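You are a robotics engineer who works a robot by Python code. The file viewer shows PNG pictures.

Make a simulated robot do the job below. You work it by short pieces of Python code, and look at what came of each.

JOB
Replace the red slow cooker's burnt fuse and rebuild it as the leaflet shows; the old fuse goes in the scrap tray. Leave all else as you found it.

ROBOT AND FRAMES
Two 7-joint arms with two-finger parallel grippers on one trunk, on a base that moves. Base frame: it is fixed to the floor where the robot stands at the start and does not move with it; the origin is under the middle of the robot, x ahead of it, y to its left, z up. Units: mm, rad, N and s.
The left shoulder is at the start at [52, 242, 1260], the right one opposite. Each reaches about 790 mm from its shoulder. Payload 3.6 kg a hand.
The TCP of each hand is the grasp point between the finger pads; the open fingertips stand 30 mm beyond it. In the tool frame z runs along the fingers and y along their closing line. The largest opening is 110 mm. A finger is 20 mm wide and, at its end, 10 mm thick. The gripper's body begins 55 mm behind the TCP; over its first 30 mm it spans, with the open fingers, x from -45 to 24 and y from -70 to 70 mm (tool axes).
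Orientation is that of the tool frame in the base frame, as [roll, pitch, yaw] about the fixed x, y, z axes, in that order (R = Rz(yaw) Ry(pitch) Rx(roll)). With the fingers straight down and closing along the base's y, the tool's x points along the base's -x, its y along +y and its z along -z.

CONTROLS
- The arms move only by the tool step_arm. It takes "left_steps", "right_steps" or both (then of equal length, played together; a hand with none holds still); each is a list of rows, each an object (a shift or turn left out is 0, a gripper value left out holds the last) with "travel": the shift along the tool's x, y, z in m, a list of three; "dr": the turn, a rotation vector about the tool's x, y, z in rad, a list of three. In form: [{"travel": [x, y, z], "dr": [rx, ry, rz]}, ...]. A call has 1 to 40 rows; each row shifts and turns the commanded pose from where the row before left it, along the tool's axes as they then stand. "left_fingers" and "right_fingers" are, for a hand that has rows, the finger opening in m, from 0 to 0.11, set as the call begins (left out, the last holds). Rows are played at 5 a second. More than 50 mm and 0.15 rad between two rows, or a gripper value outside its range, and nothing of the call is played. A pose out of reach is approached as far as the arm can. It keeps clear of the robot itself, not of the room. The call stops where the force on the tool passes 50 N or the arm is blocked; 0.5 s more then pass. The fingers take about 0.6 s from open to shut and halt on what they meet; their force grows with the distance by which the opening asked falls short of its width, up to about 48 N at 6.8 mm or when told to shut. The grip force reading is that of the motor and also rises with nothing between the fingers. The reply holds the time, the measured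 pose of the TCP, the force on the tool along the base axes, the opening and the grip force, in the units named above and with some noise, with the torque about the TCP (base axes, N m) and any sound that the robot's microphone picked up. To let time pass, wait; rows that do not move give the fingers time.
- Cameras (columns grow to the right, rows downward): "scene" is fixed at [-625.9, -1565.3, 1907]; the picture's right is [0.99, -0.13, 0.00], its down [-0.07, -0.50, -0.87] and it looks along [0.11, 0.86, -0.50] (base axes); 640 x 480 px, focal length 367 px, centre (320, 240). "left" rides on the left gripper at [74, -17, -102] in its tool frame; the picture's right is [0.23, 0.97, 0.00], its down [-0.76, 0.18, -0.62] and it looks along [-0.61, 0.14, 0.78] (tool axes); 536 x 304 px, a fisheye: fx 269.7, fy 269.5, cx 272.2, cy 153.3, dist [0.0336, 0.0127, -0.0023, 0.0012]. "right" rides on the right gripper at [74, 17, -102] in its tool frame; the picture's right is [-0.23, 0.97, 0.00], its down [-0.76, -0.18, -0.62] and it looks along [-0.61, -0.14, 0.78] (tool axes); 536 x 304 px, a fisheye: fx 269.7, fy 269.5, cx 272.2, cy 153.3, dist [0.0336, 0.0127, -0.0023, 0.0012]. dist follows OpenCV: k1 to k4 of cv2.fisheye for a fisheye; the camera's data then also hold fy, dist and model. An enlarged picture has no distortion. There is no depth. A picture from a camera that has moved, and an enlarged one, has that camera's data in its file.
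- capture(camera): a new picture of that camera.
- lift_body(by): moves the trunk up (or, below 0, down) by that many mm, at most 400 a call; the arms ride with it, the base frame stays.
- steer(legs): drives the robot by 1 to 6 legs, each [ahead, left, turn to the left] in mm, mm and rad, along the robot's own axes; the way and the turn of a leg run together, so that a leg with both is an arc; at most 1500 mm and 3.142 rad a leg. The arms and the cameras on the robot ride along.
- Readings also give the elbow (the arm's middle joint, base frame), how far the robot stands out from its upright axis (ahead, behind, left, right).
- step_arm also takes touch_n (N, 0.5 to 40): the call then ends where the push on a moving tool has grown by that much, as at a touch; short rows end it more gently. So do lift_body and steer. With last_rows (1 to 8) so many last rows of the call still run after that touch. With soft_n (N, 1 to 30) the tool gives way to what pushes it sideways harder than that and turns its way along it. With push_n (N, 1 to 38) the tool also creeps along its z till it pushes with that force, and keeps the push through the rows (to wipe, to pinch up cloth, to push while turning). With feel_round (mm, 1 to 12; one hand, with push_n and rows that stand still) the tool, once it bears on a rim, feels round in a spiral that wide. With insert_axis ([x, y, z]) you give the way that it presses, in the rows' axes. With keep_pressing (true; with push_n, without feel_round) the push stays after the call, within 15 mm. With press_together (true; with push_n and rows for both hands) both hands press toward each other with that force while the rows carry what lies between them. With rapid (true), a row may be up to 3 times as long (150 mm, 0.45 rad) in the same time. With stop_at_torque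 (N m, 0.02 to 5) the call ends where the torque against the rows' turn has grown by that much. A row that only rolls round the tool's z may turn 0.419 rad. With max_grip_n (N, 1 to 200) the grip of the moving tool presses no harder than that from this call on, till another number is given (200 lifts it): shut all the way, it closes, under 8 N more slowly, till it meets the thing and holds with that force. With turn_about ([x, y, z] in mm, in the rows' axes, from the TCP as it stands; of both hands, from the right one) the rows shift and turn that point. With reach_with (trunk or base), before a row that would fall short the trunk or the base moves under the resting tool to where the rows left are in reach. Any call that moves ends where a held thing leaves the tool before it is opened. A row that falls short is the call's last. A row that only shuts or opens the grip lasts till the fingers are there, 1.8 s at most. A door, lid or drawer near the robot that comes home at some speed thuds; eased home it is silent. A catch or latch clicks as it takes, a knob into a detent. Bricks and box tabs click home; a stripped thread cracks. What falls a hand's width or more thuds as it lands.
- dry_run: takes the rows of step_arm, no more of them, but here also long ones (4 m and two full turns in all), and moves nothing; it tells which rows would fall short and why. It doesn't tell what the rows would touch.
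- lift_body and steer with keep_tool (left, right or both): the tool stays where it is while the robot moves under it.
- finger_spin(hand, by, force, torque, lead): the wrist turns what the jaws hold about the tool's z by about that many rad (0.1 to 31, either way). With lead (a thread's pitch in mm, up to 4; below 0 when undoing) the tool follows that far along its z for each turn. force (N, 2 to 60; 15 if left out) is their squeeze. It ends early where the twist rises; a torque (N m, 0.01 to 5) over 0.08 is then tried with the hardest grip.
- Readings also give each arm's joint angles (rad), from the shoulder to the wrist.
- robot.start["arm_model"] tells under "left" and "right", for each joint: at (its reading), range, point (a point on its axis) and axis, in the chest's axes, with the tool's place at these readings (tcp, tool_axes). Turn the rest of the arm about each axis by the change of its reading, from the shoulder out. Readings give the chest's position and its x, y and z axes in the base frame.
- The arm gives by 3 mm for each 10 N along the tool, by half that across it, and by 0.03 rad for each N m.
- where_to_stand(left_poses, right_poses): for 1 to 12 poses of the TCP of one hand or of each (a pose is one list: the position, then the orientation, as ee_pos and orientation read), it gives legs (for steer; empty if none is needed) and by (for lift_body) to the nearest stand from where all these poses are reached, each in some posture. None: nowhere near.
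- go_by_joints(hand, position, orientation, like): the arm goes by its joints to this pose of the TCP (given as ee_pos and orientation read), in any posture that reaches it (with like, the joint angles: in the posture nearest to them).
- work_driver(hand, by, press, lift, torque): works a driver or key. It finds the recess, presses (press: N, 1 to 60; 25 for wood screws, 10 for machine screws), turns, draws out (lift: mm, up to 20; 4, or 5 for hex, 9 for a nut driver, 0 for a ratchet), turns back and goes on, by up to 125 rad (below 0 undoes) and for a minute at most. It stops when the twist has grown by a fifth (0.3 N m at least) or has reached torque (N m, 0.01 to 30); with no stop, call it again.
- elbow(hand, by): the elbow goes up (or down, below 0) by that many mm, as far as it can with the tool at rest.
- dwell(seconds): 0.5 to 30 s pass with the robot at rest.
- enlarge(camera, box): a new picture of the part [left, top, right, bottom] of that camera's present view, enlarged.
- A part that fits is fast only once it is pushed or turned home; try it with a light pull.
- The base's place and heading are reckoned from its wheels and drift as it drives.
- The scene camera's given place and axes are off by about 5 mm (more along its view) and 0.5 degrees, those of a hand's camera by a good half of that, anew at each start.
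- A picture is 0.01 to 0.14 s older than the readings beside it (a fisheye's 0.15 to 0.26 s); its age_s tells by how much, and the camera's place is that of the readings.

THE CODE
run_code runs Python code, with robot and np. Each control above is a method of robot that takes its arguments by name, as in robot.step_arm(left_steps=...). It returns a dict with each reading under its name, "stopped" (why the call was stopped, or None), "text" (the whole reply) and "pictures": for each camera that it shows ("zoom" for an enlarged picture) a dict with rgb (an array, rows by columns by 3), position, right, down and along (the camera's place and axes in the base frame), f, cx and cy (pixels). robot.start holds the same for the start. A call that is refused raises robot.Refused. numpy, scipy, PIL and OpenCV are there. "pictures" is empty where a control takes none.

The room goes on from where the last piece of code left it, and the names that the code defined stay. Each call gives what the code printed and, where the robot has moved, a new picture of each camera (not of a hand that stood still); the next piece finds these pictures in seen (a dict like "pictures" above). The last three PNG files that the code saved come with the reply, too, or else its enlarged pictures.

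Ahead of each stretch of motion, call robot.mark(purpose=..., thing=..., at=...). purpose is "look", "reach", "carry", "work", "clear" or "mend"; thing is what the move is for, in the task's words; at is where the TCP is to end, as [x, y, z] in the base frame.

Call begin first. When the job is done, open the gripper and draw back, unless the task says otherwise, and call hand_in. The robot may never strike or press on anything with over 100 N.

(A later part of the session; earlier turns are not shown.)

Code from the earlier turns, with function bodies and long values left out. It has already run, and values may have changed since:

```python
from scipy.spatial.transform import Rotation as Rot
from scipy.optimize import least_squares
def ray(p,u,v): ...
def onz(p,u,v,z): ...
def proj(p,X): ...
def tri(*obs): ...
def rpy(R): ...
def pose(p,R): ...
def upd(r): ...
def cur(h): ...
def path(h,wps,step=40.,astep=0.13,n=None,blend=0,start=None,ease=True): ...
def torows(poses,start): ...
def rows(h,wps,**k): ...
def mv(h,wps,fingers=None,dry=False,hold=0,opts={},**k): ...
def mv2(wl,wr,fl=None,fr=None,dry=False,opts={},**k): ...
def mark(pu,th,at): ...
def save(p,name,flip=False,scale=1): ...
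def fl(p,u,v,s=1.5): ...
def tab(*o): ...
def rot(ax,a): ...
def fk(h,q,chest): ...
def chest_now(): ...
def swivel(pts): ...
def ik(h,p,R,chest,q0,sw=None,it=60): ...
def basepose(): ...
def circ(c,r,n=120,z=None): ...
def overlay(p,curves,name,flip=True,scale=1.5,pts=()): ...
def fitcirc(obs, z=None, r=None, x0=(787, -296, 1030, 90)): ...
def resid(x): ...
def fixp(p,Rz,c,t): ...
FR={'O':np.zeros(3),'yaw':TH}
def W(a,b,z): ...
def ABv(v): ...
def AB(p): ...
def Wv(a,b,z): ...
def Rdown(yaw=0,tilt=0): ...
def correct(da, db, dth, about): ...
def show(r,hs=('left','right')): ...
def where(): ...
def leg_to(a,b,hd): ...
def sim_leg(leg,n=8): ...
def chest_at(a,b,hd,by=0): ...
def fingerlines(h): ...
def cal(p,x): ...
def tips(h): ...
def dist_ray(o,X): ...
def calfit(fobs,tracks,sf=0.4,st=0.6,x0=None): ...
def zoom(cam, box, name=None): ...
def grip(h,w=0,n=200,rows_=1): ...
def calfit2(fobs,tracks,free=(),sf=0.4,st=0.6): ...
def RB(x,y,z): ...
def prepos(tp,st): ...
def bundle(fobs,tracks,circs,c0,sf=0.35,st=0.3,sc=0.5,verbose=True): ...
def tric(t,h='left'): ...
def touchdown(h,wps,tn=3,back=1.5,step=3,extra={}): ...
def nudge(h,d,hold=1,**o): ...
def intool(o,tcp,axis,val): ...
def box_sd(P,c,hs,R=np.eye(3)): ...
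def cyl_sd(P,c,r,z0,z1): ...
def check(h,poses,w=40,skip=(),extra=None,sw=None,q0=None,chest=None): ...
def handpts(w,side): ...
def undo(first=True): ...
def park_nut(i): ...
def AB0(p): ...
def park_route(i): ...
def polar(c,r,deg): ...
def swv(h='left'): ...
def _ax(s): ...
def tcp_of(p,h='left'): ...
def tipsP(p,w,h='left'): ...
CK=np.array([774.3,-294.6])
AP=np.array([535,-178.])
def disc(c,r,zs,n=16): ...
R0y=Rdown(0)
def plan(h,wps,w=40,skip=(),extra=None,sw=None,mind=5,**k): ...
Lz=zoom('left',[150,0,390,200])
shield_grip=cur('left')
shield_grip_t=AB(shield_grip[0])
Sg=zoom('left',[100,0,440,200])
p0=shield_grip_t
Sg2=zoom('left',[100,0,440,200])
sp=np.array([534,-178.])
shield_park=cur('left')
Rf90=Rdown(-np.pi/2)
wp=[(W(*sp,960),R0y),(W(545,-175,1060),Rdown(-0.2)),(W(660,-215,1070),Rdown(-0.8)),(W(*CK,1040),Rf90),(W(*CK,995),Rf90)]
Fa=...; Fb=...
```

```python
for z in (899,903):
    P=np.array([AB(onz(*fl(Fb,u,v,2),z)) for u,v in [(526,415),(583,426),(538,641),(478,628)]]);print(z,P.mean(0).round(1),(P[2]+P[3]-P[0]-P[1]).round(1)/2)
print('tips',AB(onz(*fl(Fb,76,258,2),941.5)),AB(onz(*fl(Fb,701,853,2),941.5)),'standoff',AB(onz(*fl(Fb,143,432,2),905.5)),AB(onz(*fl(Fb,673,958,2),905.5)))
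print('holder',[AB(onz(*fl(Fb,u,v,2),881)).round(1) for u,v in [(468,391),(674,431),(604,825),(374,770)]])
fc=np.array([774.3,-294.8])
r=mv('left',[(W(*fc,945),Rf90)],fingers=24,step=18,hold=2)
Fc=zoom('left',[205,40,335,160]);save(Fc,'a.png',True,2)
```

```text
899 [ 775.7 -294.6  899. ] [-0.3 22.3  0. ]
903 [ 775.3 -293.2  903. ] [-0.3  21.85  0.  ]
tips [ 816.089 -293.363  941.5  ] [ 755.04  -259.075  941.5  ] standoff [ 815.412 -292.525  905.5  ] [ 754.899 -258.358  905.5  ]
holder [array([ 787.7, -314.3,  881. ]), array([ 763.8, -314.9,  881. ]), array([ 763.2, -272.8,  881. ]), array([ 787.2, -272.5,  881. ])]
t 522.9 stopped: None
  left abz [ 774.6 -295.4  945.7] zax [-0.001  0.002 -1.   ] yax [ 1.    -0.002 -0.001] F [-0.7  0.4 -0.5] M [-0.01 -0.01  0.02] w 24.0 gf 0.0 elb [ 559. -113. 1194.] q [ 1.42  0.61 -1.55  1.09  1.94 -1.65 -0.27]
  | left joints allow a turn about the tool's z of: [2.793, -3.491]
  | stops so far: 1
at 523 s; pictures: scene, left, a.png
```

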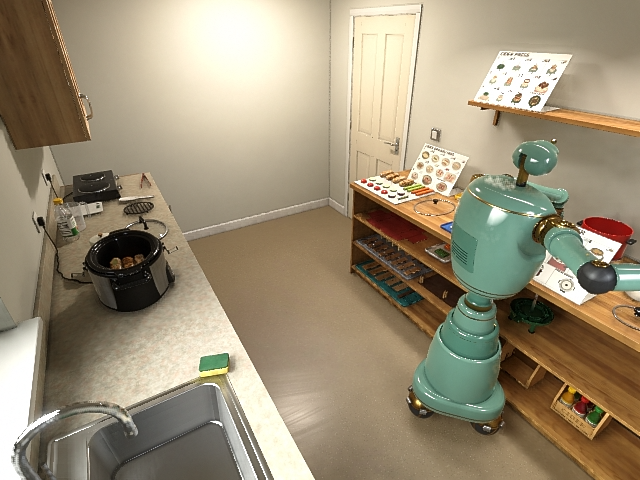

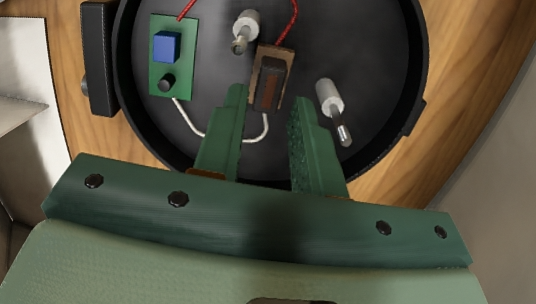

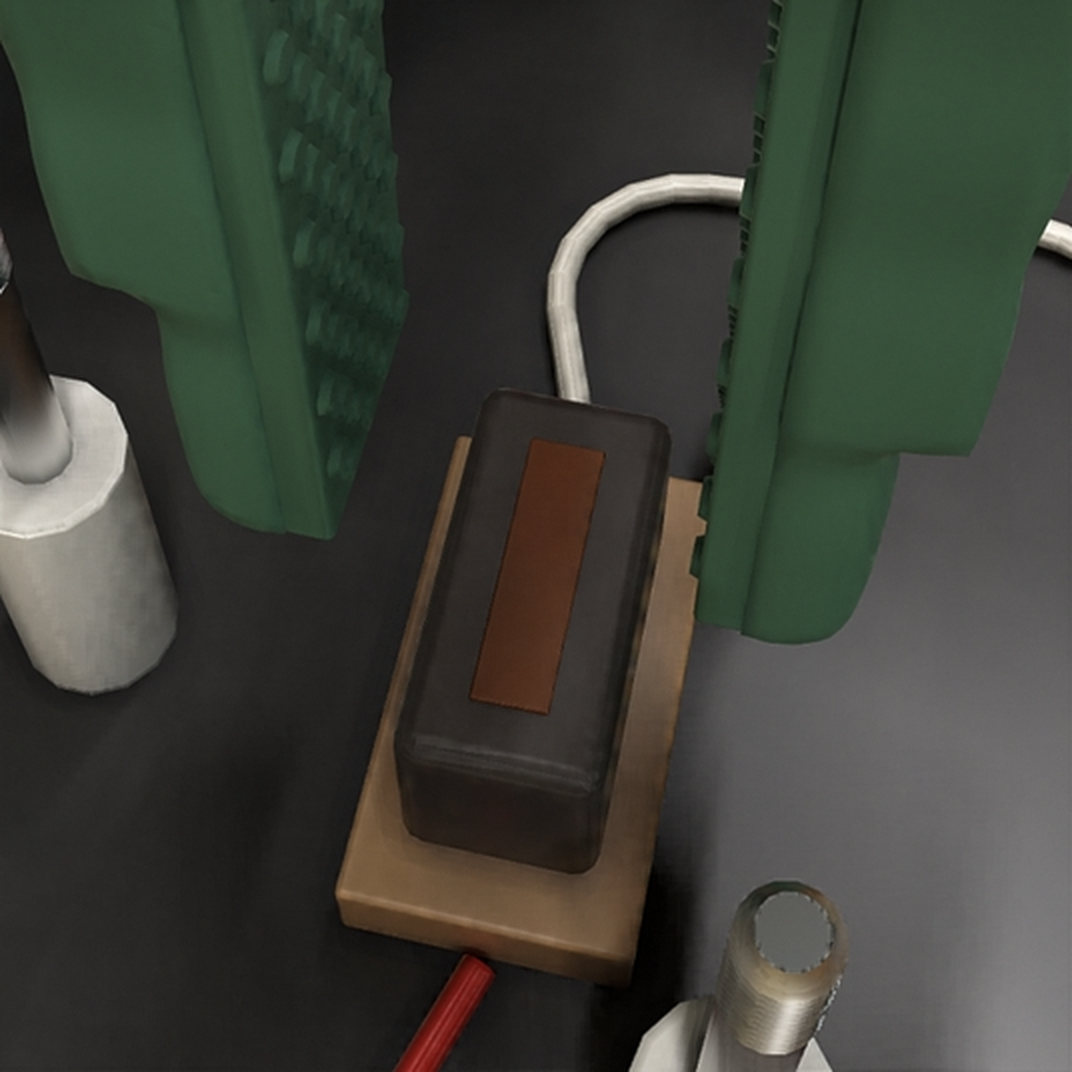

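```python
lb=[(526,415),(583,426),(538,641),(478,628)];lc=[(532,438),(606,451),(548,715),(470,698)]
print([tab(fl(Fb,*a,2),fl(Fc,*b,2))[0] for a,b in zip(lb,lc)])
print([tab(fl(Fb,*a,2),fl(Fc,*b,2))[0] for a,b in zip([(468,391),(604,825),(374,770)],[(458,436),(634,963),(336,895)])])
print(AB(onz(*fl(Fc,539,570,2),901.5)))
r=mv('left',[(W(775,-294.5,917),Rf90)],step=12,hold=1)
r=grip('left',0,40,3)
fuse_grip=cur('left');fuse_grip_t=AB(fuse_grip[0])
Fg=zoom('left',[205,40,335,160]);save(Fg,'a.png',True,1.5)
Fg0=zoom('left',[100,0,440,200])
mark('work','burnt fuse',W(775,-294.5,935))
r=mv('left',[(W(fuse_grip_t[0],fuse_grip_t[1],fuse_grip_t[2]+14),None)],step=2,ease=False,hold=2,opts=dict(touch_n=25))
Fh=zoom('left',[100,0,440,200]);save(Fh,'b.png',True,2)
```

```text
[array([ 777.5, -304.3,  902.9]), array([ 771.4, -303.8,  904.2]), array([ 771.3, -282.8,  902. ]), array([ 777.4, -283.2,  900.5])]
[array([ 786.7, -314.4,  881.4]), array([ 762.1, -270.9,  889.5]), array([ 787.5, -275.1,  871.5])]
[ 773.586 -294.152  901.5  ]
t 524.2 stopped: None
  left abz [ 775.8 -293.7  916.4] zax [ 0.004 -0.001 -1.   ] yax [1.    0.005 0.004] F [-0.1  0.3 -0.5] M [0.02 0.   0.03] w 24.0 gf 0.1 elb [ 560. -118. 1185.] q [ 1.39  0.59 -1.59  1.05  1.91 -1.55 -0.32]
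  | left joints allow a turn about the tool's z of: [2.618, -3.665]
  | stops so far: 1
t 525.4 stopped: None
  left abz [ 775.2 -293.9  916.7] zax [-0.004 -0.002 -1.   ] yax [ 1.     0.006 -0.004] F [-0.3  0.   0.2] M [-0.02  0.02  0.03] w 14.6 gf 32.8 elb [ 557. -117. 1185.] q [ 1.39  0.59 -1.59  1.04  1.92 -1.56 -0.32]
  | left joints allow a turn about the tool's z of: [2.618, -3.665]
  | stops so far: 1
t 527.4 stopped: None
  left abz [ 774.7 -294.5  928.9] zax [ 0.001 -0.001 -1.   ] yax [1.    0.005 0.001] F [ 1.2  0.6 -7.1] M [-0.02 -0.02 -0.02] w 14.6 gf 33.1 elb [ 559. -116. 1193.] q [ 1.41  0.61 -1.59  1.08  1.93 -1.59 -0.3 ]
  | left joints allow a turn about the tool's z of: [2.618, -3.665]
  | stops so far: 1
at 527 s; pictures: scene, left, a.png, b.png
```

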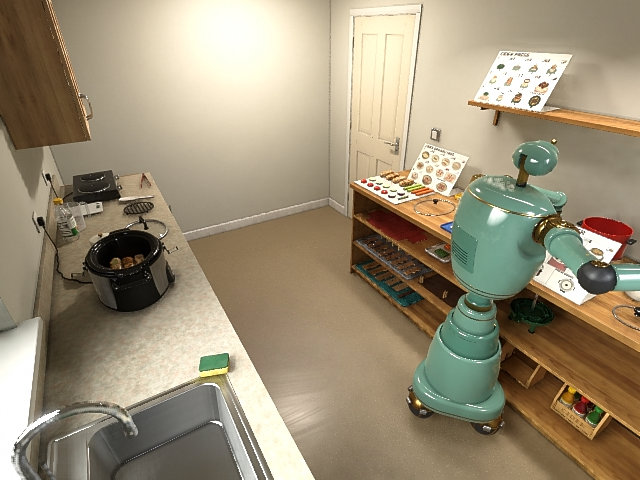

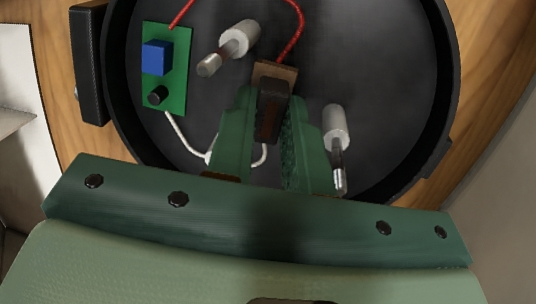

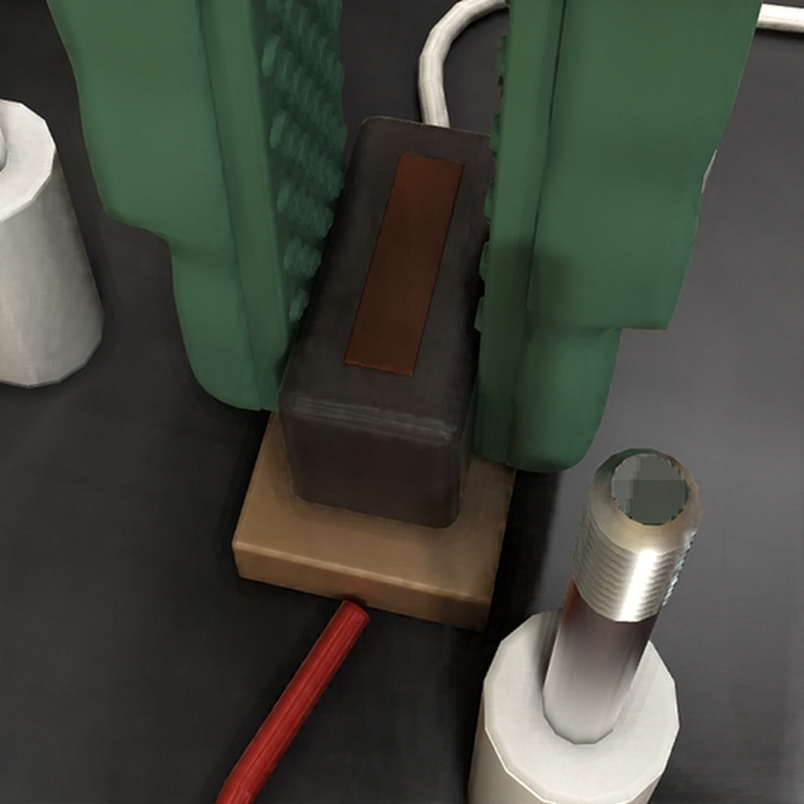

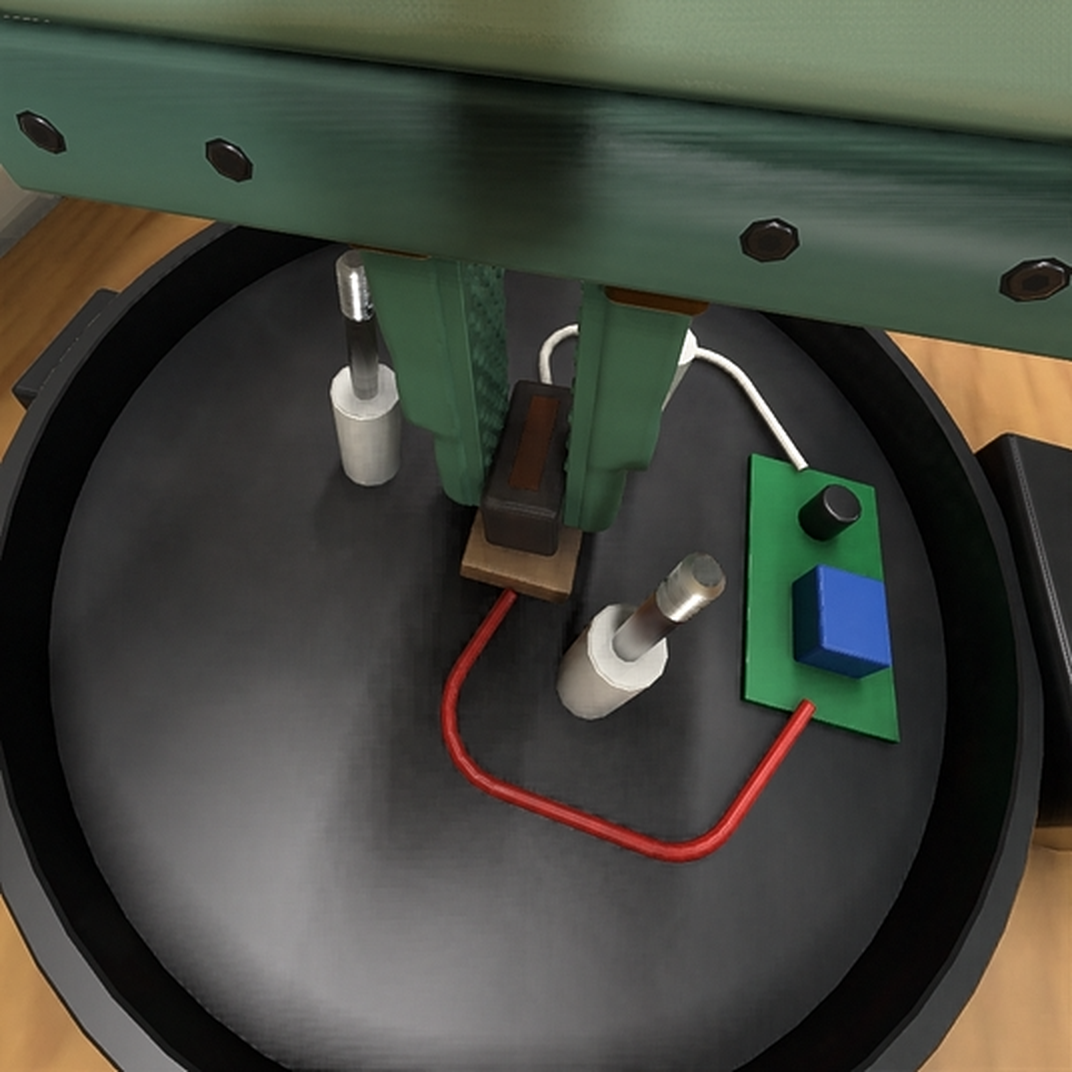

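```python
Fi=zoom('left',[205,40,335,160]);save(Fi,'a.png',True,1.5);save(Fg0,'b.png',True,2)
Fj=zoom('left',[0,0,536,304]);save(Fj,'c.png',True,1.5)
print(r['text'])
```

```text
clock: 527.4
left_ee_pos: [834.1, 37.2, 928.9]
left_orientation: [3.141, 0.001, 1.98]
left_contact_force: [0.9, 1.0, -7.1]
left_mean force: [-0.1, -0.37, -6.51]
left_moment: [-0.01, -0.03, -0.02]
left_grip_width: 14.6
left_grip_force: 33.1
left_joint angles: [1.407, 0.607, -1.588, 1.082, 1.932, -1.587, -0.295]
left_elbow: [565.2, 116.3, 1193.1]
right_ee_pos: [534.1, -840.9, 1125.8]
right_orientation: [3.141, 0.009, 0.416]
right_contact_force: [-0.1, -0.8, 0.4]
right_mean force: [0.18, 0.15, 0.15]
right_moment: [-0.01, 0.0, -0.04]
right_grip_width: 67.5
right_grip_force: 0.0
right_joint angles: [1.452, 2.138, -1.278, 2.089, -2.075, 1.99, -1.009]
right_elbow: [249.1, -826.7, 1296.9]
left joints allow a turn about the tool's z of: [2.618, -3.665]
trunk travel left (down, up): [-376.0, 387.0]
robot x, y, heading: [286.3, -306.6, 0.09]
stands out: [638.0, 318.0, 460.0, 618.0]
chest position: [320.7, -303.0, 1261.2]
chest axes: [[0.9918, 0.0911, -0.09], [-0.0915, 0.9958, -0.0002], [0.0896, 0.0084, 0.9959]]
stops so far: 1
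at 527 s; pictures: a.png, b.png, c.png
```

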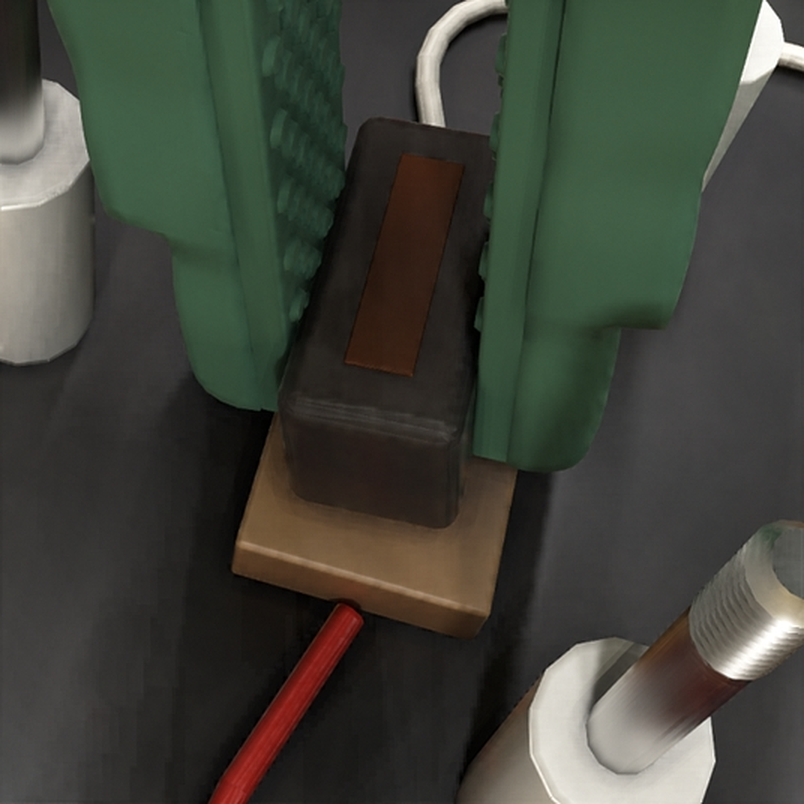

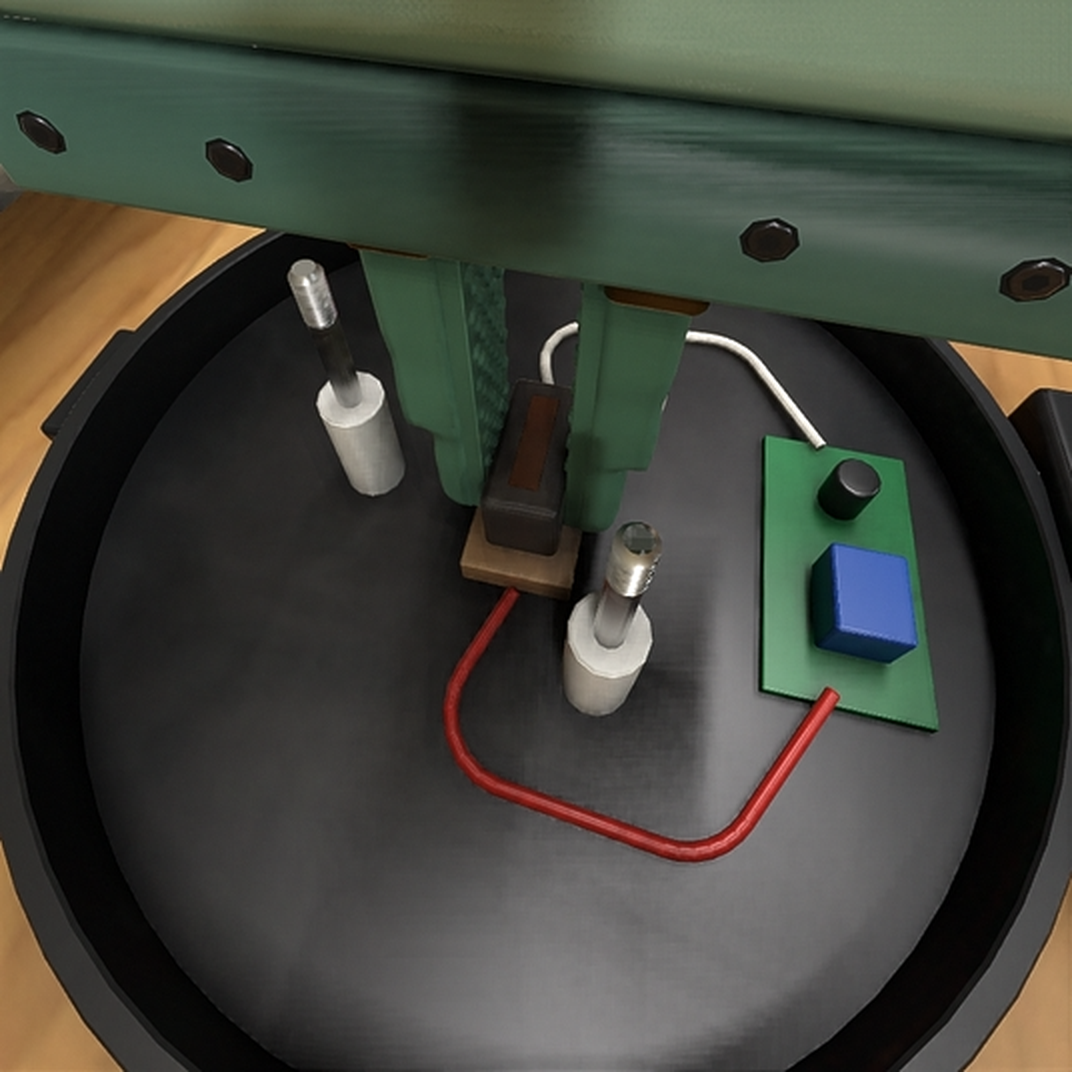

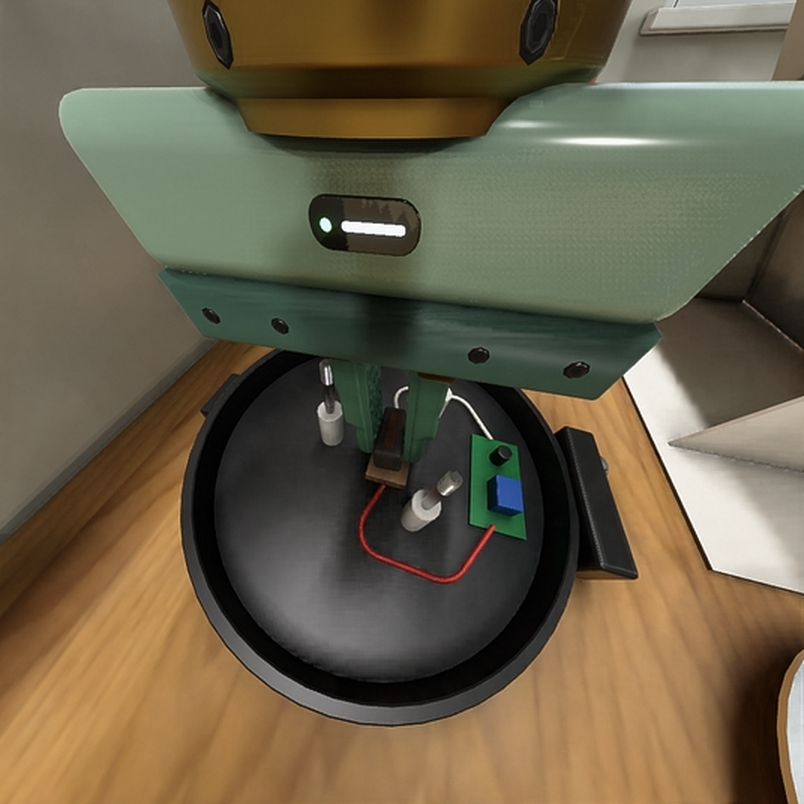

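```python
mark('mend','cooker base',fuse_grip[0])
r=mv('left',[(fuse_grip[0],fuse_grip[1])],step=2.5,ease=False,hold=3,opts=dict(max_grip_n=200))
print(r.get('left_mean force'))
Fk=zoom('left',[100,0,440,200]);save(Fk,'a.png',True,2)
```

```text
t 529.1 stopped: None
  left abz [ 776.5 -293.9  917.7] zax [-0.001 -0.008 -1.   ] yax [ 1.     0.005 -0.001] F [ 2.  -0.1 -1.6] M [ 0.   -0.02 -0.03] w 14.5 gf 32.7 elb [ 557. -119. 1187.] q [ 1.39  0.6  -1.58  1.05  1.92 -1.56 -0.32]
  | left joints allow a turn about the tool's z of: [2.618, -3.665]
  | stops so far: 1
[1.18, 0.04, -1.82]
at 529 s; pictures: scene, left, a.png
```

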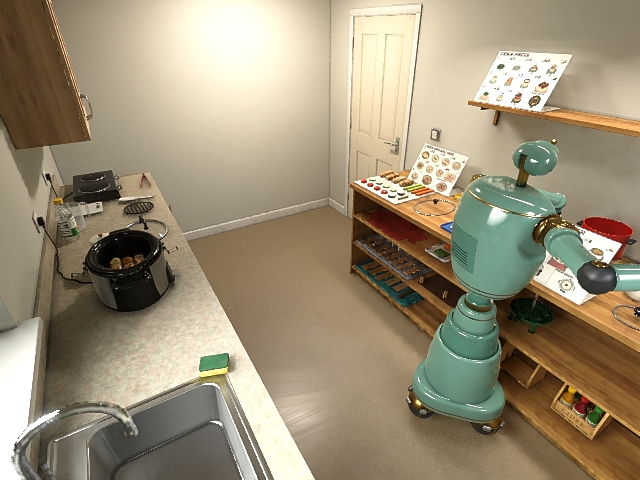

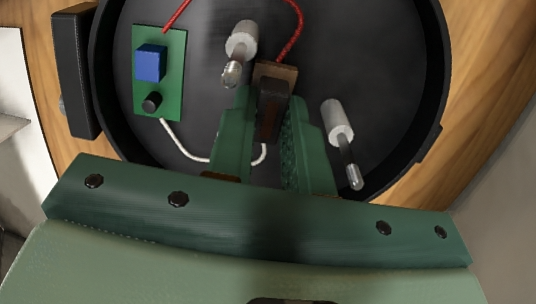

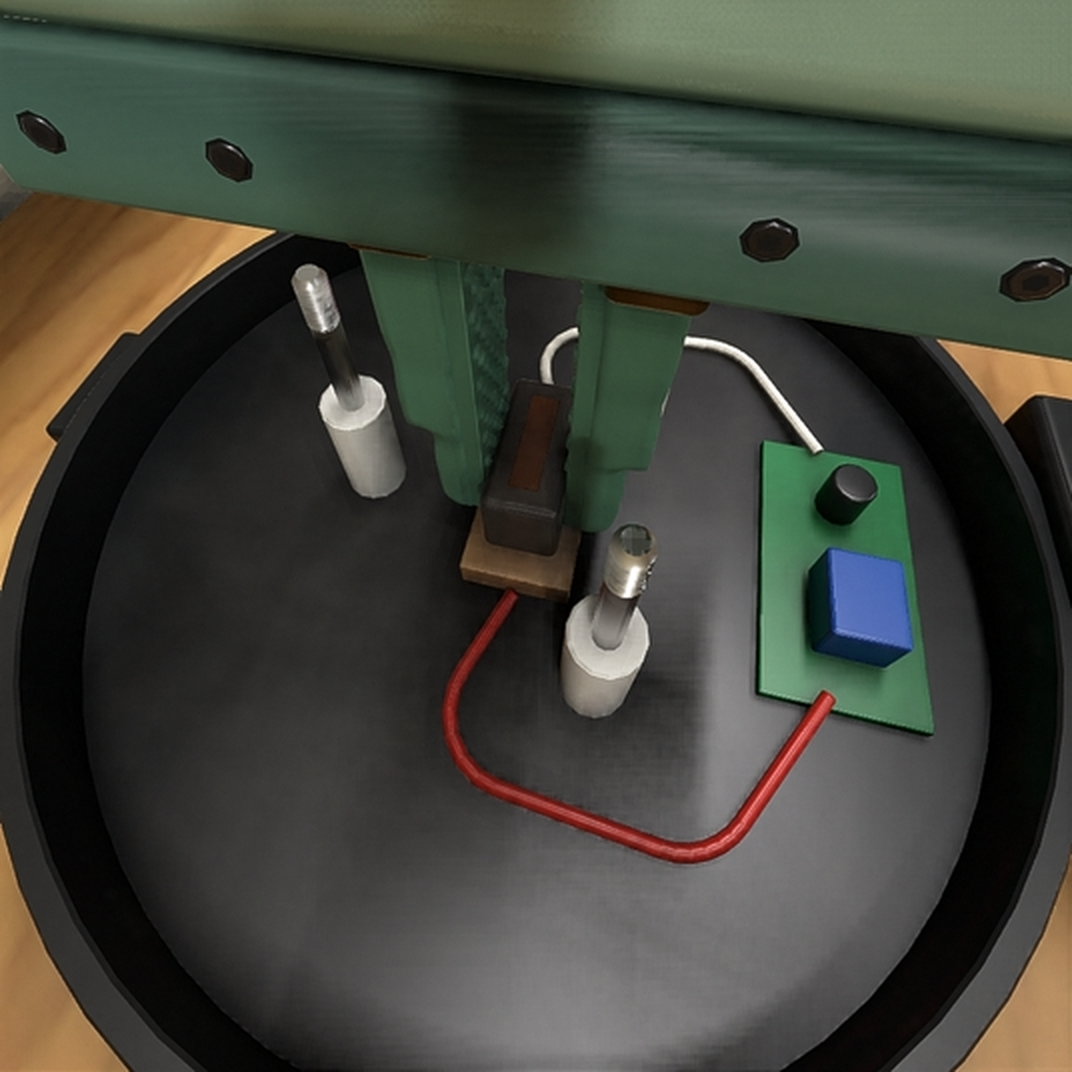

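```python
mark('work','burnt fuse',cur('left')[0]+Wv(0,9,3))
rw=[{'travel':[0,0,0.0008 if i==0 else 0],'dr':[0,-0.03,0]} for i in range(8)]+[{'travel':[0,0,0]}]*2
r=upd(robot.step_arm(left_steps=rw,left_fingers=0,turn_about=[15,0,35.5],stop_at_torque=0.45));show(r,('left',));print(r.get('left_mean force'))
Fl=zoom('left',[100,0,440,200]);save(Fl,'a.png',True,2)
Fl2=zoom('left',[205,40,335,160]);save(Fl2,'b.png',True,1.5)
```

```text
t 531.2 stopped: None
  left abz [ 774.5 -285.6  920. ] zax [-0.001 -0.239 -0.971] yax [ 1.     0.004 -0.003] F [ 0.4  0.6 -2.6] M [ 0.01 -0.05 -0.01] w 14.5 gf 32.7 elb [ 545.  -79. 1175.] q [ 1.31  0.72 -1.46  1.11  1.99 -1.41 -0.51]
  | left joints allow a turn about the tool's z of: [2.443, -3.665]
  | stops so far: 1
[1.0, 0.13, -3.17]
at 531 s; pictures: scene, left, a.png, b.png
```

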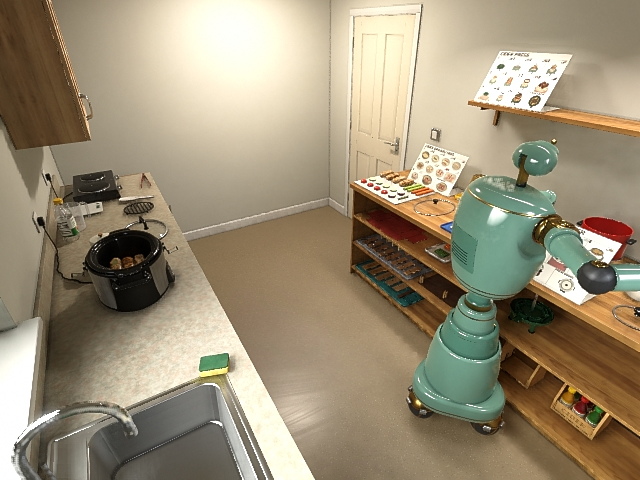

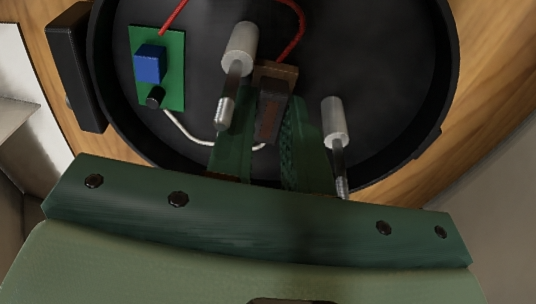

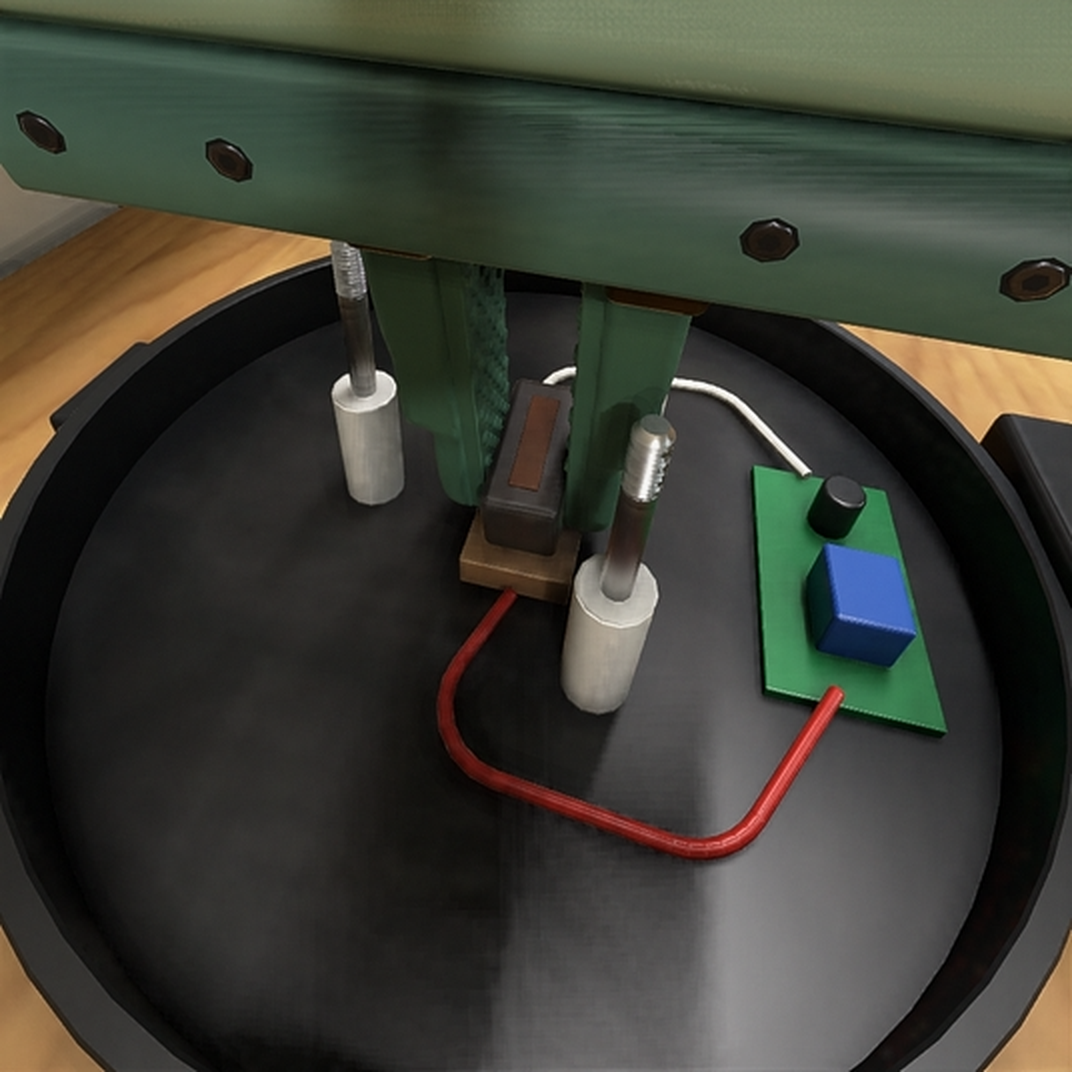

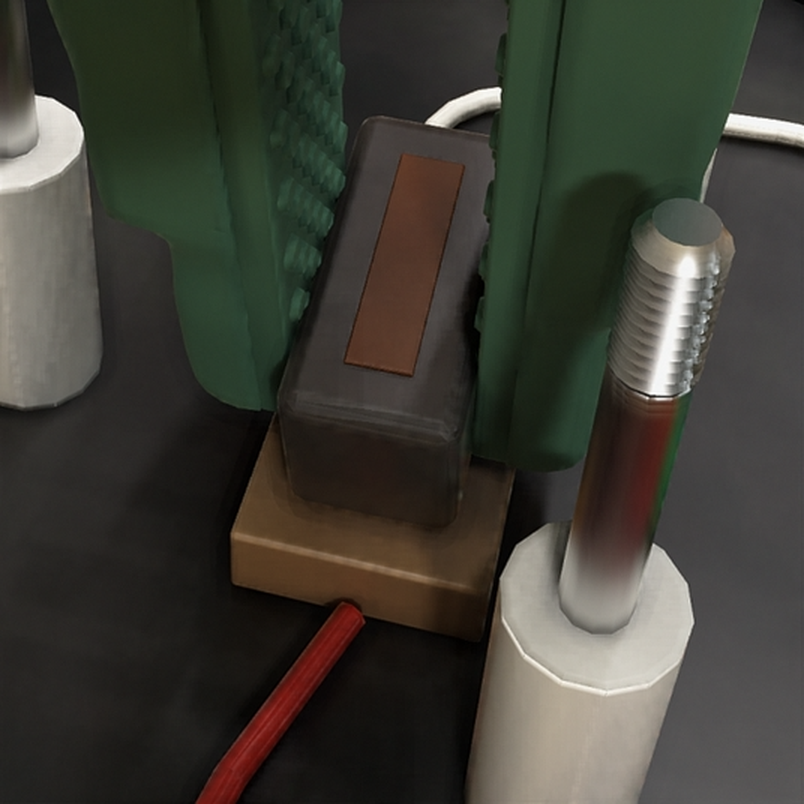

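```python
feat={'tipF':((338,492),(305,268),(309,273),None),'tipL':((603,746),(640,539),(636,541),(654,428)),
 'pcb1':((745,575),(765,436),(763,442),(752,466)),'pcb2':((872,600),(903,460),(899,464),(885,490)),'pcb3':((877,859),(937,730),(933,734),(945,735)),'pcb4':((728,824),(760,689),(757,693),(763,692)),
 'cap':((820,628),(856,480),(853,484),(843,492)),'soF':((367,568),(350,398),(352,402),(365,391)),'soL':((591,793),(610,636),(607,640),(620,590)),'hold':((466,711),(460,563),(460,566),(460,561))}
MP={}
for k,v in feat.items():
    X,e=tab(fl(Fa,*v[0],2),fl(Fg0,*v[1],2));MP[k]=X;print(k,X,e)
def pnp(obs,model,x0=None,dof=6,c=None):
    # rigid change (about c) of table-frame model points that best meets the rays
    M=np.array(model,float);c=M.mean(0) if c is None else np.array(c,float);RY=[ray(*o) for o in obs]
    def T(x):
        xx=np.zeros(6);xx[dof_i]=x;return (M-c)@Rot.from_rotvec(xx[3:]).as_matrix().T+c+xx[:3]
    dof_i={6:[0,1,2,3,4,5],4:[0,1,2,5],3:[0,1,5]}[dof]
    def f(x):
        out=[]
        for X,(o,d) in zip(T(x),RY):
            v=W(*X)-o;out.append(v-d*(v@d))
        return np.concatenate(out)
    s=least_squares(f,np.zeros(dof),x_scale=np.array([1,1,1,.02,.02,.02])[dof_i]);xx=np.zeros(6);xx[dof_i]=s.x
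    return xx,round(float(np.sqrt(np.mean(s.fun**2)*3)),2)
for p,i in ((Fg0,1),(Fk,2),(Fl,3)):
    ks=[k for k in feat if feat[k][i]]
    print(pnp([fl(p,*feat[k][i],2) for k in ks],[MP[k] for k in ks],c=(774.5,-294.5,881)))
```

```text
tipF [ 816.3 -294.2  940.3] [0.3, 0.3]
tipL [ 754.7 -258.9  941.4] [0.4, 0.4]
pcb1 [ 722.8 -324.5  874.7] [0.1, 0.1]
pcb2 [ 689.4 -325.3  874.7] [0.1, 0.1]
pcb3 [ 689.  -264.9  873.9] [0.1, 0.1]
pcb4 [ 722.2 -264.3  873.8] [0.0, 0.0]
cap [ 705.1 -310.5  884.6] [0.1, 0.1]
soF [ 815.3 -292.6  904.6] [0.1, 0.1]
soL [ 754.7 -257.9  904.7] [0.2, 0.2]
hold [ 786.8 -272.4  880.8] [0.0, 0.0]
(array([-0.098,  0.015,  0.082, -0.001, -0.003,  0.   ]), 0.08)
(array([-1.045, -1.699, -0.02 ,  0.002, -0.002, -0.004]), 0.23)
(array([-0.328, -1.383, -0.462, -0.002,  0.   , -0.001]), 0.39)
at 531 s; pictures: none, as the robot has not moved
```

```python
g=W(774.5,-295,932)
mark('work','burnt fuse',g)
r=mv('left',[(g,Rf90)],step=1.5,astep=0.03,ease=False,hold=2,opts=dict(touch_n=3.0));print(r.get('left_mean force'))
Fm=zoom('left',[100,0,440,200]);save(Fm,'a.png',True,2)
Fm2=zoom('left',[205,40,335,160]);save(Fm2,'b.png',True,1.5)
```

```text
t 534.0 stopped: None
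  left abz [ 775.4 -295.5  932.4] zax [-0.005 -0.007 -1.   ] yax [ 1.     0.002 -0.005] F [-1.1  0.2 -0.1] M [0.02 0.01 0.  ] w 14.5 gf 33.0 elb [ 558. -112. 1193.] q [ 1.4   0.61 -1.56  1.08  1.94 -1.61 -0.3 ]
  | left joints allow a turn about the tool's z of: [2.618, -3.665]
  | heard: pop
  | stops so far: 1
[-0.02, 0.04, -0.18]
at 534 s; pictures: scene, left, a.png, b.png
```

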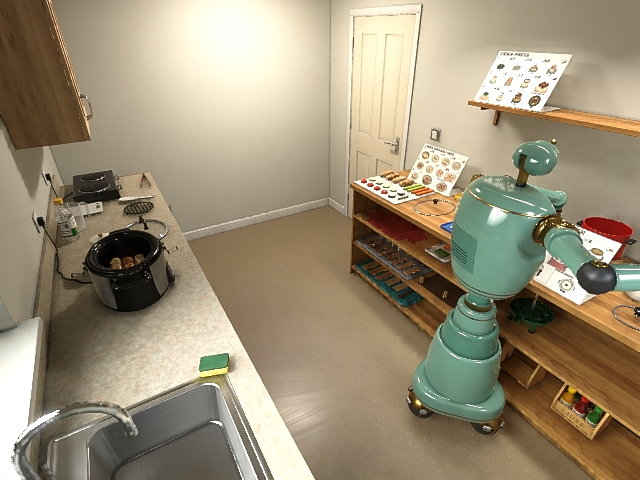

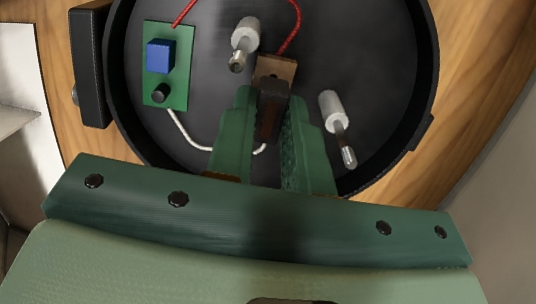

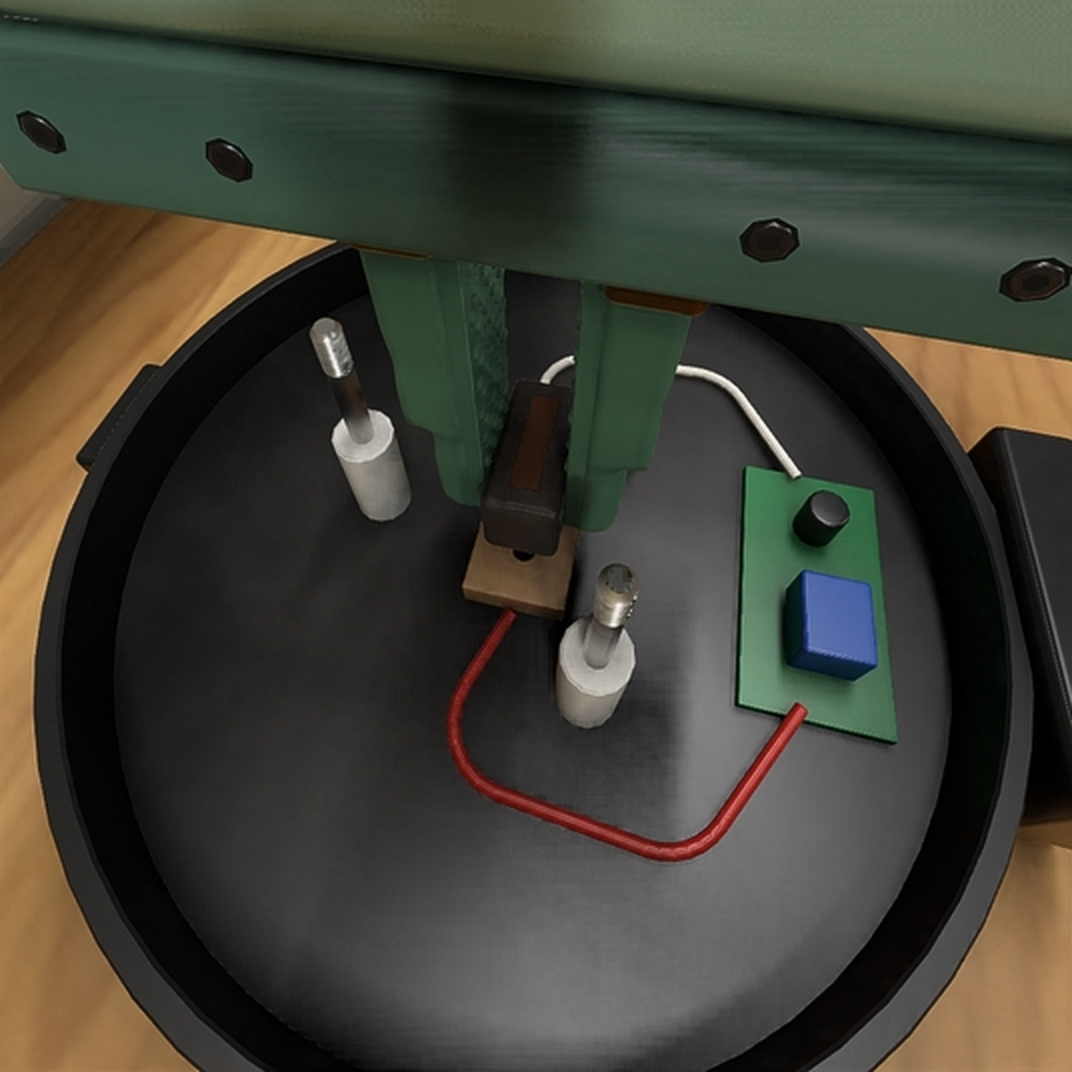

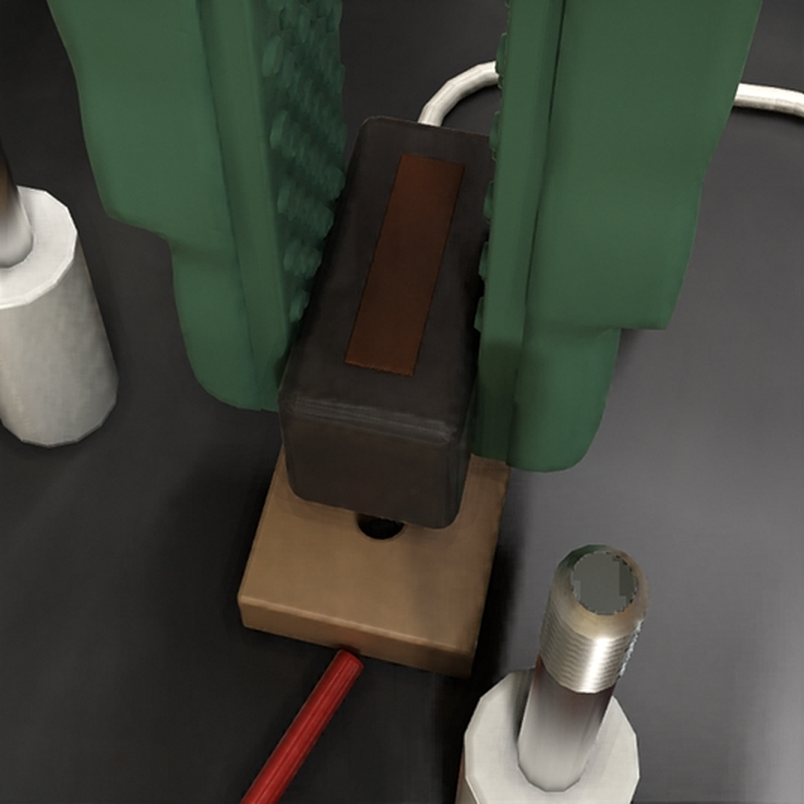

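```python
print(pnp([fl(Fm,*v,2) for v in [(324,325),(618,578),(746,466),(873,490),(896,743),(736,705),(826,510),(362,434),(596,655),(462,586)]],[MP[k] for k in feat],c=(774.5,-294.5,881),dof=4))
SCR=np.array([850,318.])
mark('carry','burnt fuse',W(*SCR,912))
wp=[(W(774.5,-295,1010),Rf90),(W(735,-225,1110),Rdown(-0.6))]
if plan('left',wp,15,blend=30,skip=('cooker',)):
    r=mv('left',wp,blend=30,hold=1)
    Fn=zoom('left',[100,0,400,120]);save(Fn,'a.png',True,2)
    where();Sst=(118,-90,basepose()[1]-FR['yaw']);leg=leg_to(*Sst);print(leg);sim_leg(leg,4)
```

```text
(array([ 0.624, -1.219, -0.017,  0.   ,  0.   , -0.01 ]), 0.19)
clear: {} of 11 sw 0.02 qend [ 1.78  0.94 -1.63  1.51  2.29 -1.98  0.93]
11 every row is in reach
t 536.6 stopped: None
  left abz [ 734.1 -225.  1108.6] zax [ 0.005  0.003 -1.   ] yax [0.565 0.825 0.006] F [-0.4  0.1 -0.2] M [ 0.    0.01 -0.04] w 14.5 gf 32.7 elb [ 525.  -20. 1298.] q [ 1.85  0.93 -1.73  1.51  2.3  -1.91  0.9 ]
  | left joints allow a turn about the tool's z of: [4.363, -2.443]
  | stops so far: 1
base [ 135.9 -395.2] hd -0.314 chest [ 167. -402. 1263.] pitch [0.088, 0.0081]
[-111.31115829335188, 284.76029394218403, -2.7755575615628914e-17]
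[ 136. -395.] -0.31 gap 39 L [ 734. -225. 1109.] Le [ 525.  -20. 1298.] R [ 153. -985. 1125.] Re [-107. -861. 1297.]
[ 130. -293.] -0.31 gap 45 L [ 728. -123. 1109.] Le [ 519.   82. 1298.] R [ 147. -883. 1125.] Re [-113. -759. 1297.]
[ 124. -192.] -0.31 gap 51 L [ 722.  -21. 1109.] Le [ 513.  184. 1298.] R [ 141. -781. 1125.] Re [-119. -658. 1297.]
[118. -90.] -0.31 gap 57 L [ 716.   80. 1109.] Le [ 507.  286. 1298.] R [ 135. -680. 1125.] Re [-125. -556. 1297.]
at 537 s; pictures: scene, left, a.png
```

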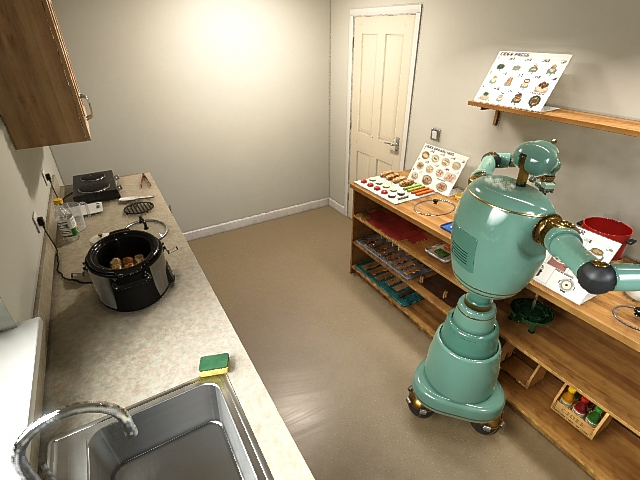

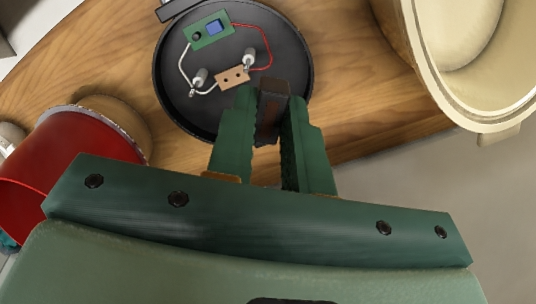

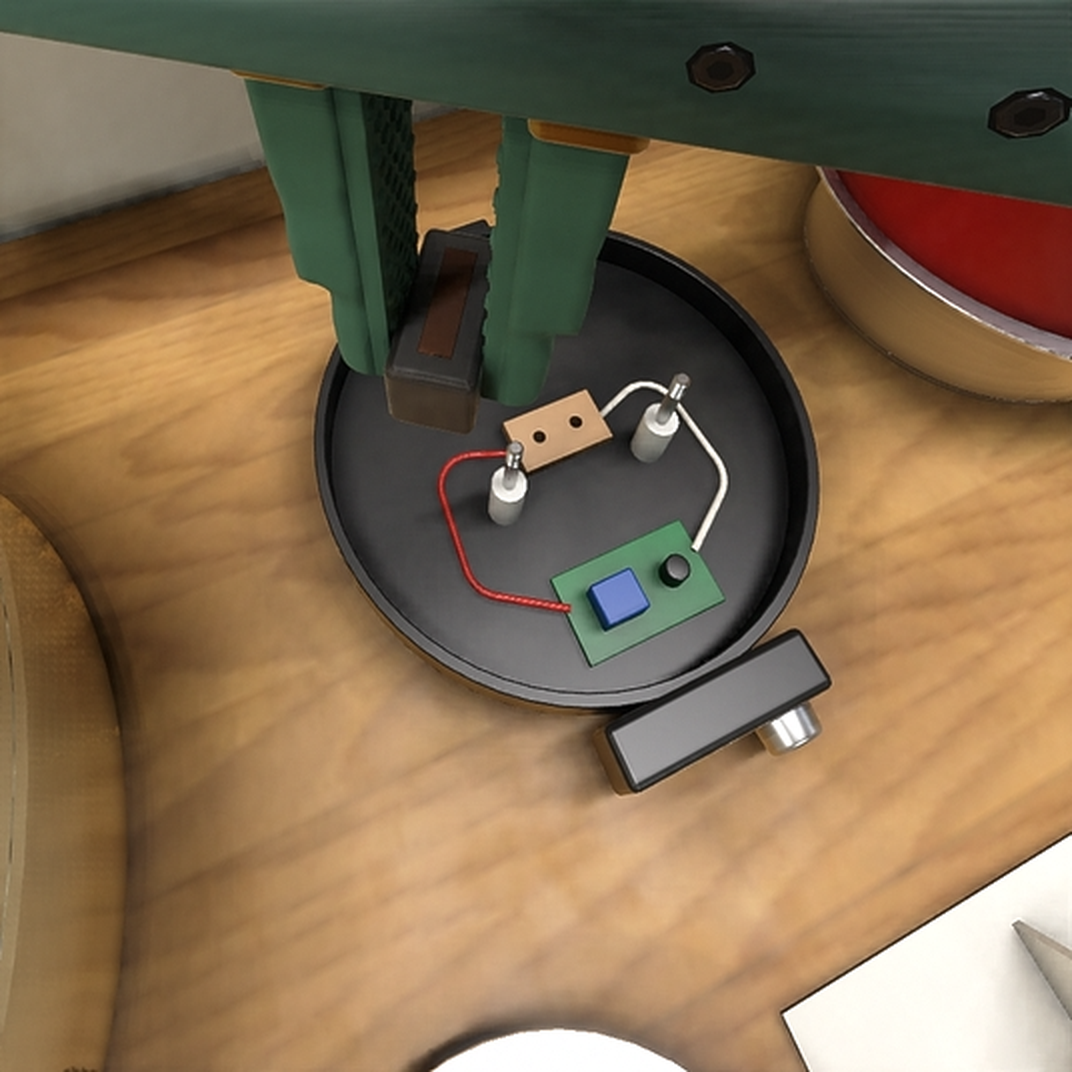

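```python
print('holes',AB(onz(*fl(Fn,539,437,2),881)),AB(onz(*fl(Fn,576,422,2),881)))
FR_L=dict(O=FR['O'].copy(),yaw=FR['yaw']);Lbase=basepose();Lhand_ref=cur('left')
r=upd(robot.steer(legs=[leg]));show(r);where()
Sa=zoom('left',[0,0,536,304]);save(Sa,'a.png',True,2)
```

```text
holes [ 775.443 -283.401  881.   ] [ 775.639 -301.738  881.   ]
t 539.5 stopped: None
  left abz [ 717.9   74.6 1109.8] zax [ 0.005  0.003 -1.   ] yax [0.565 0.825 0.006] F [-0.3  0.  -0.6] M [-0.05  0.01 -0.02] w 14.5 gf 32.7 elb [ 513.  279. 1294.] q [ 1.85  0.93 -1.73  1.51  2.3  -1.91  0.9 ]
  right abz [ 138.7 -686.5 1126.5] zax [-0.009 -0.001 -1.   ] yax [ 0.012 -1.     0.001] F [-0.3  0.5  0.4] M [-0.01  0.01  0.04] w 67.5 gf 0.1 elb [-121. -565. 1296.] q [ 1.45  2.14 -1.28  2.09 -2.08  1.98 -1.  ]
  | stops so far: 1
base [122.9 -97. ] hd -0.31 chest [ 153. -106. 1262.] pitch [0.0878, 0.0086]
at 540 s; pictures: scene, right, left, a.png
```

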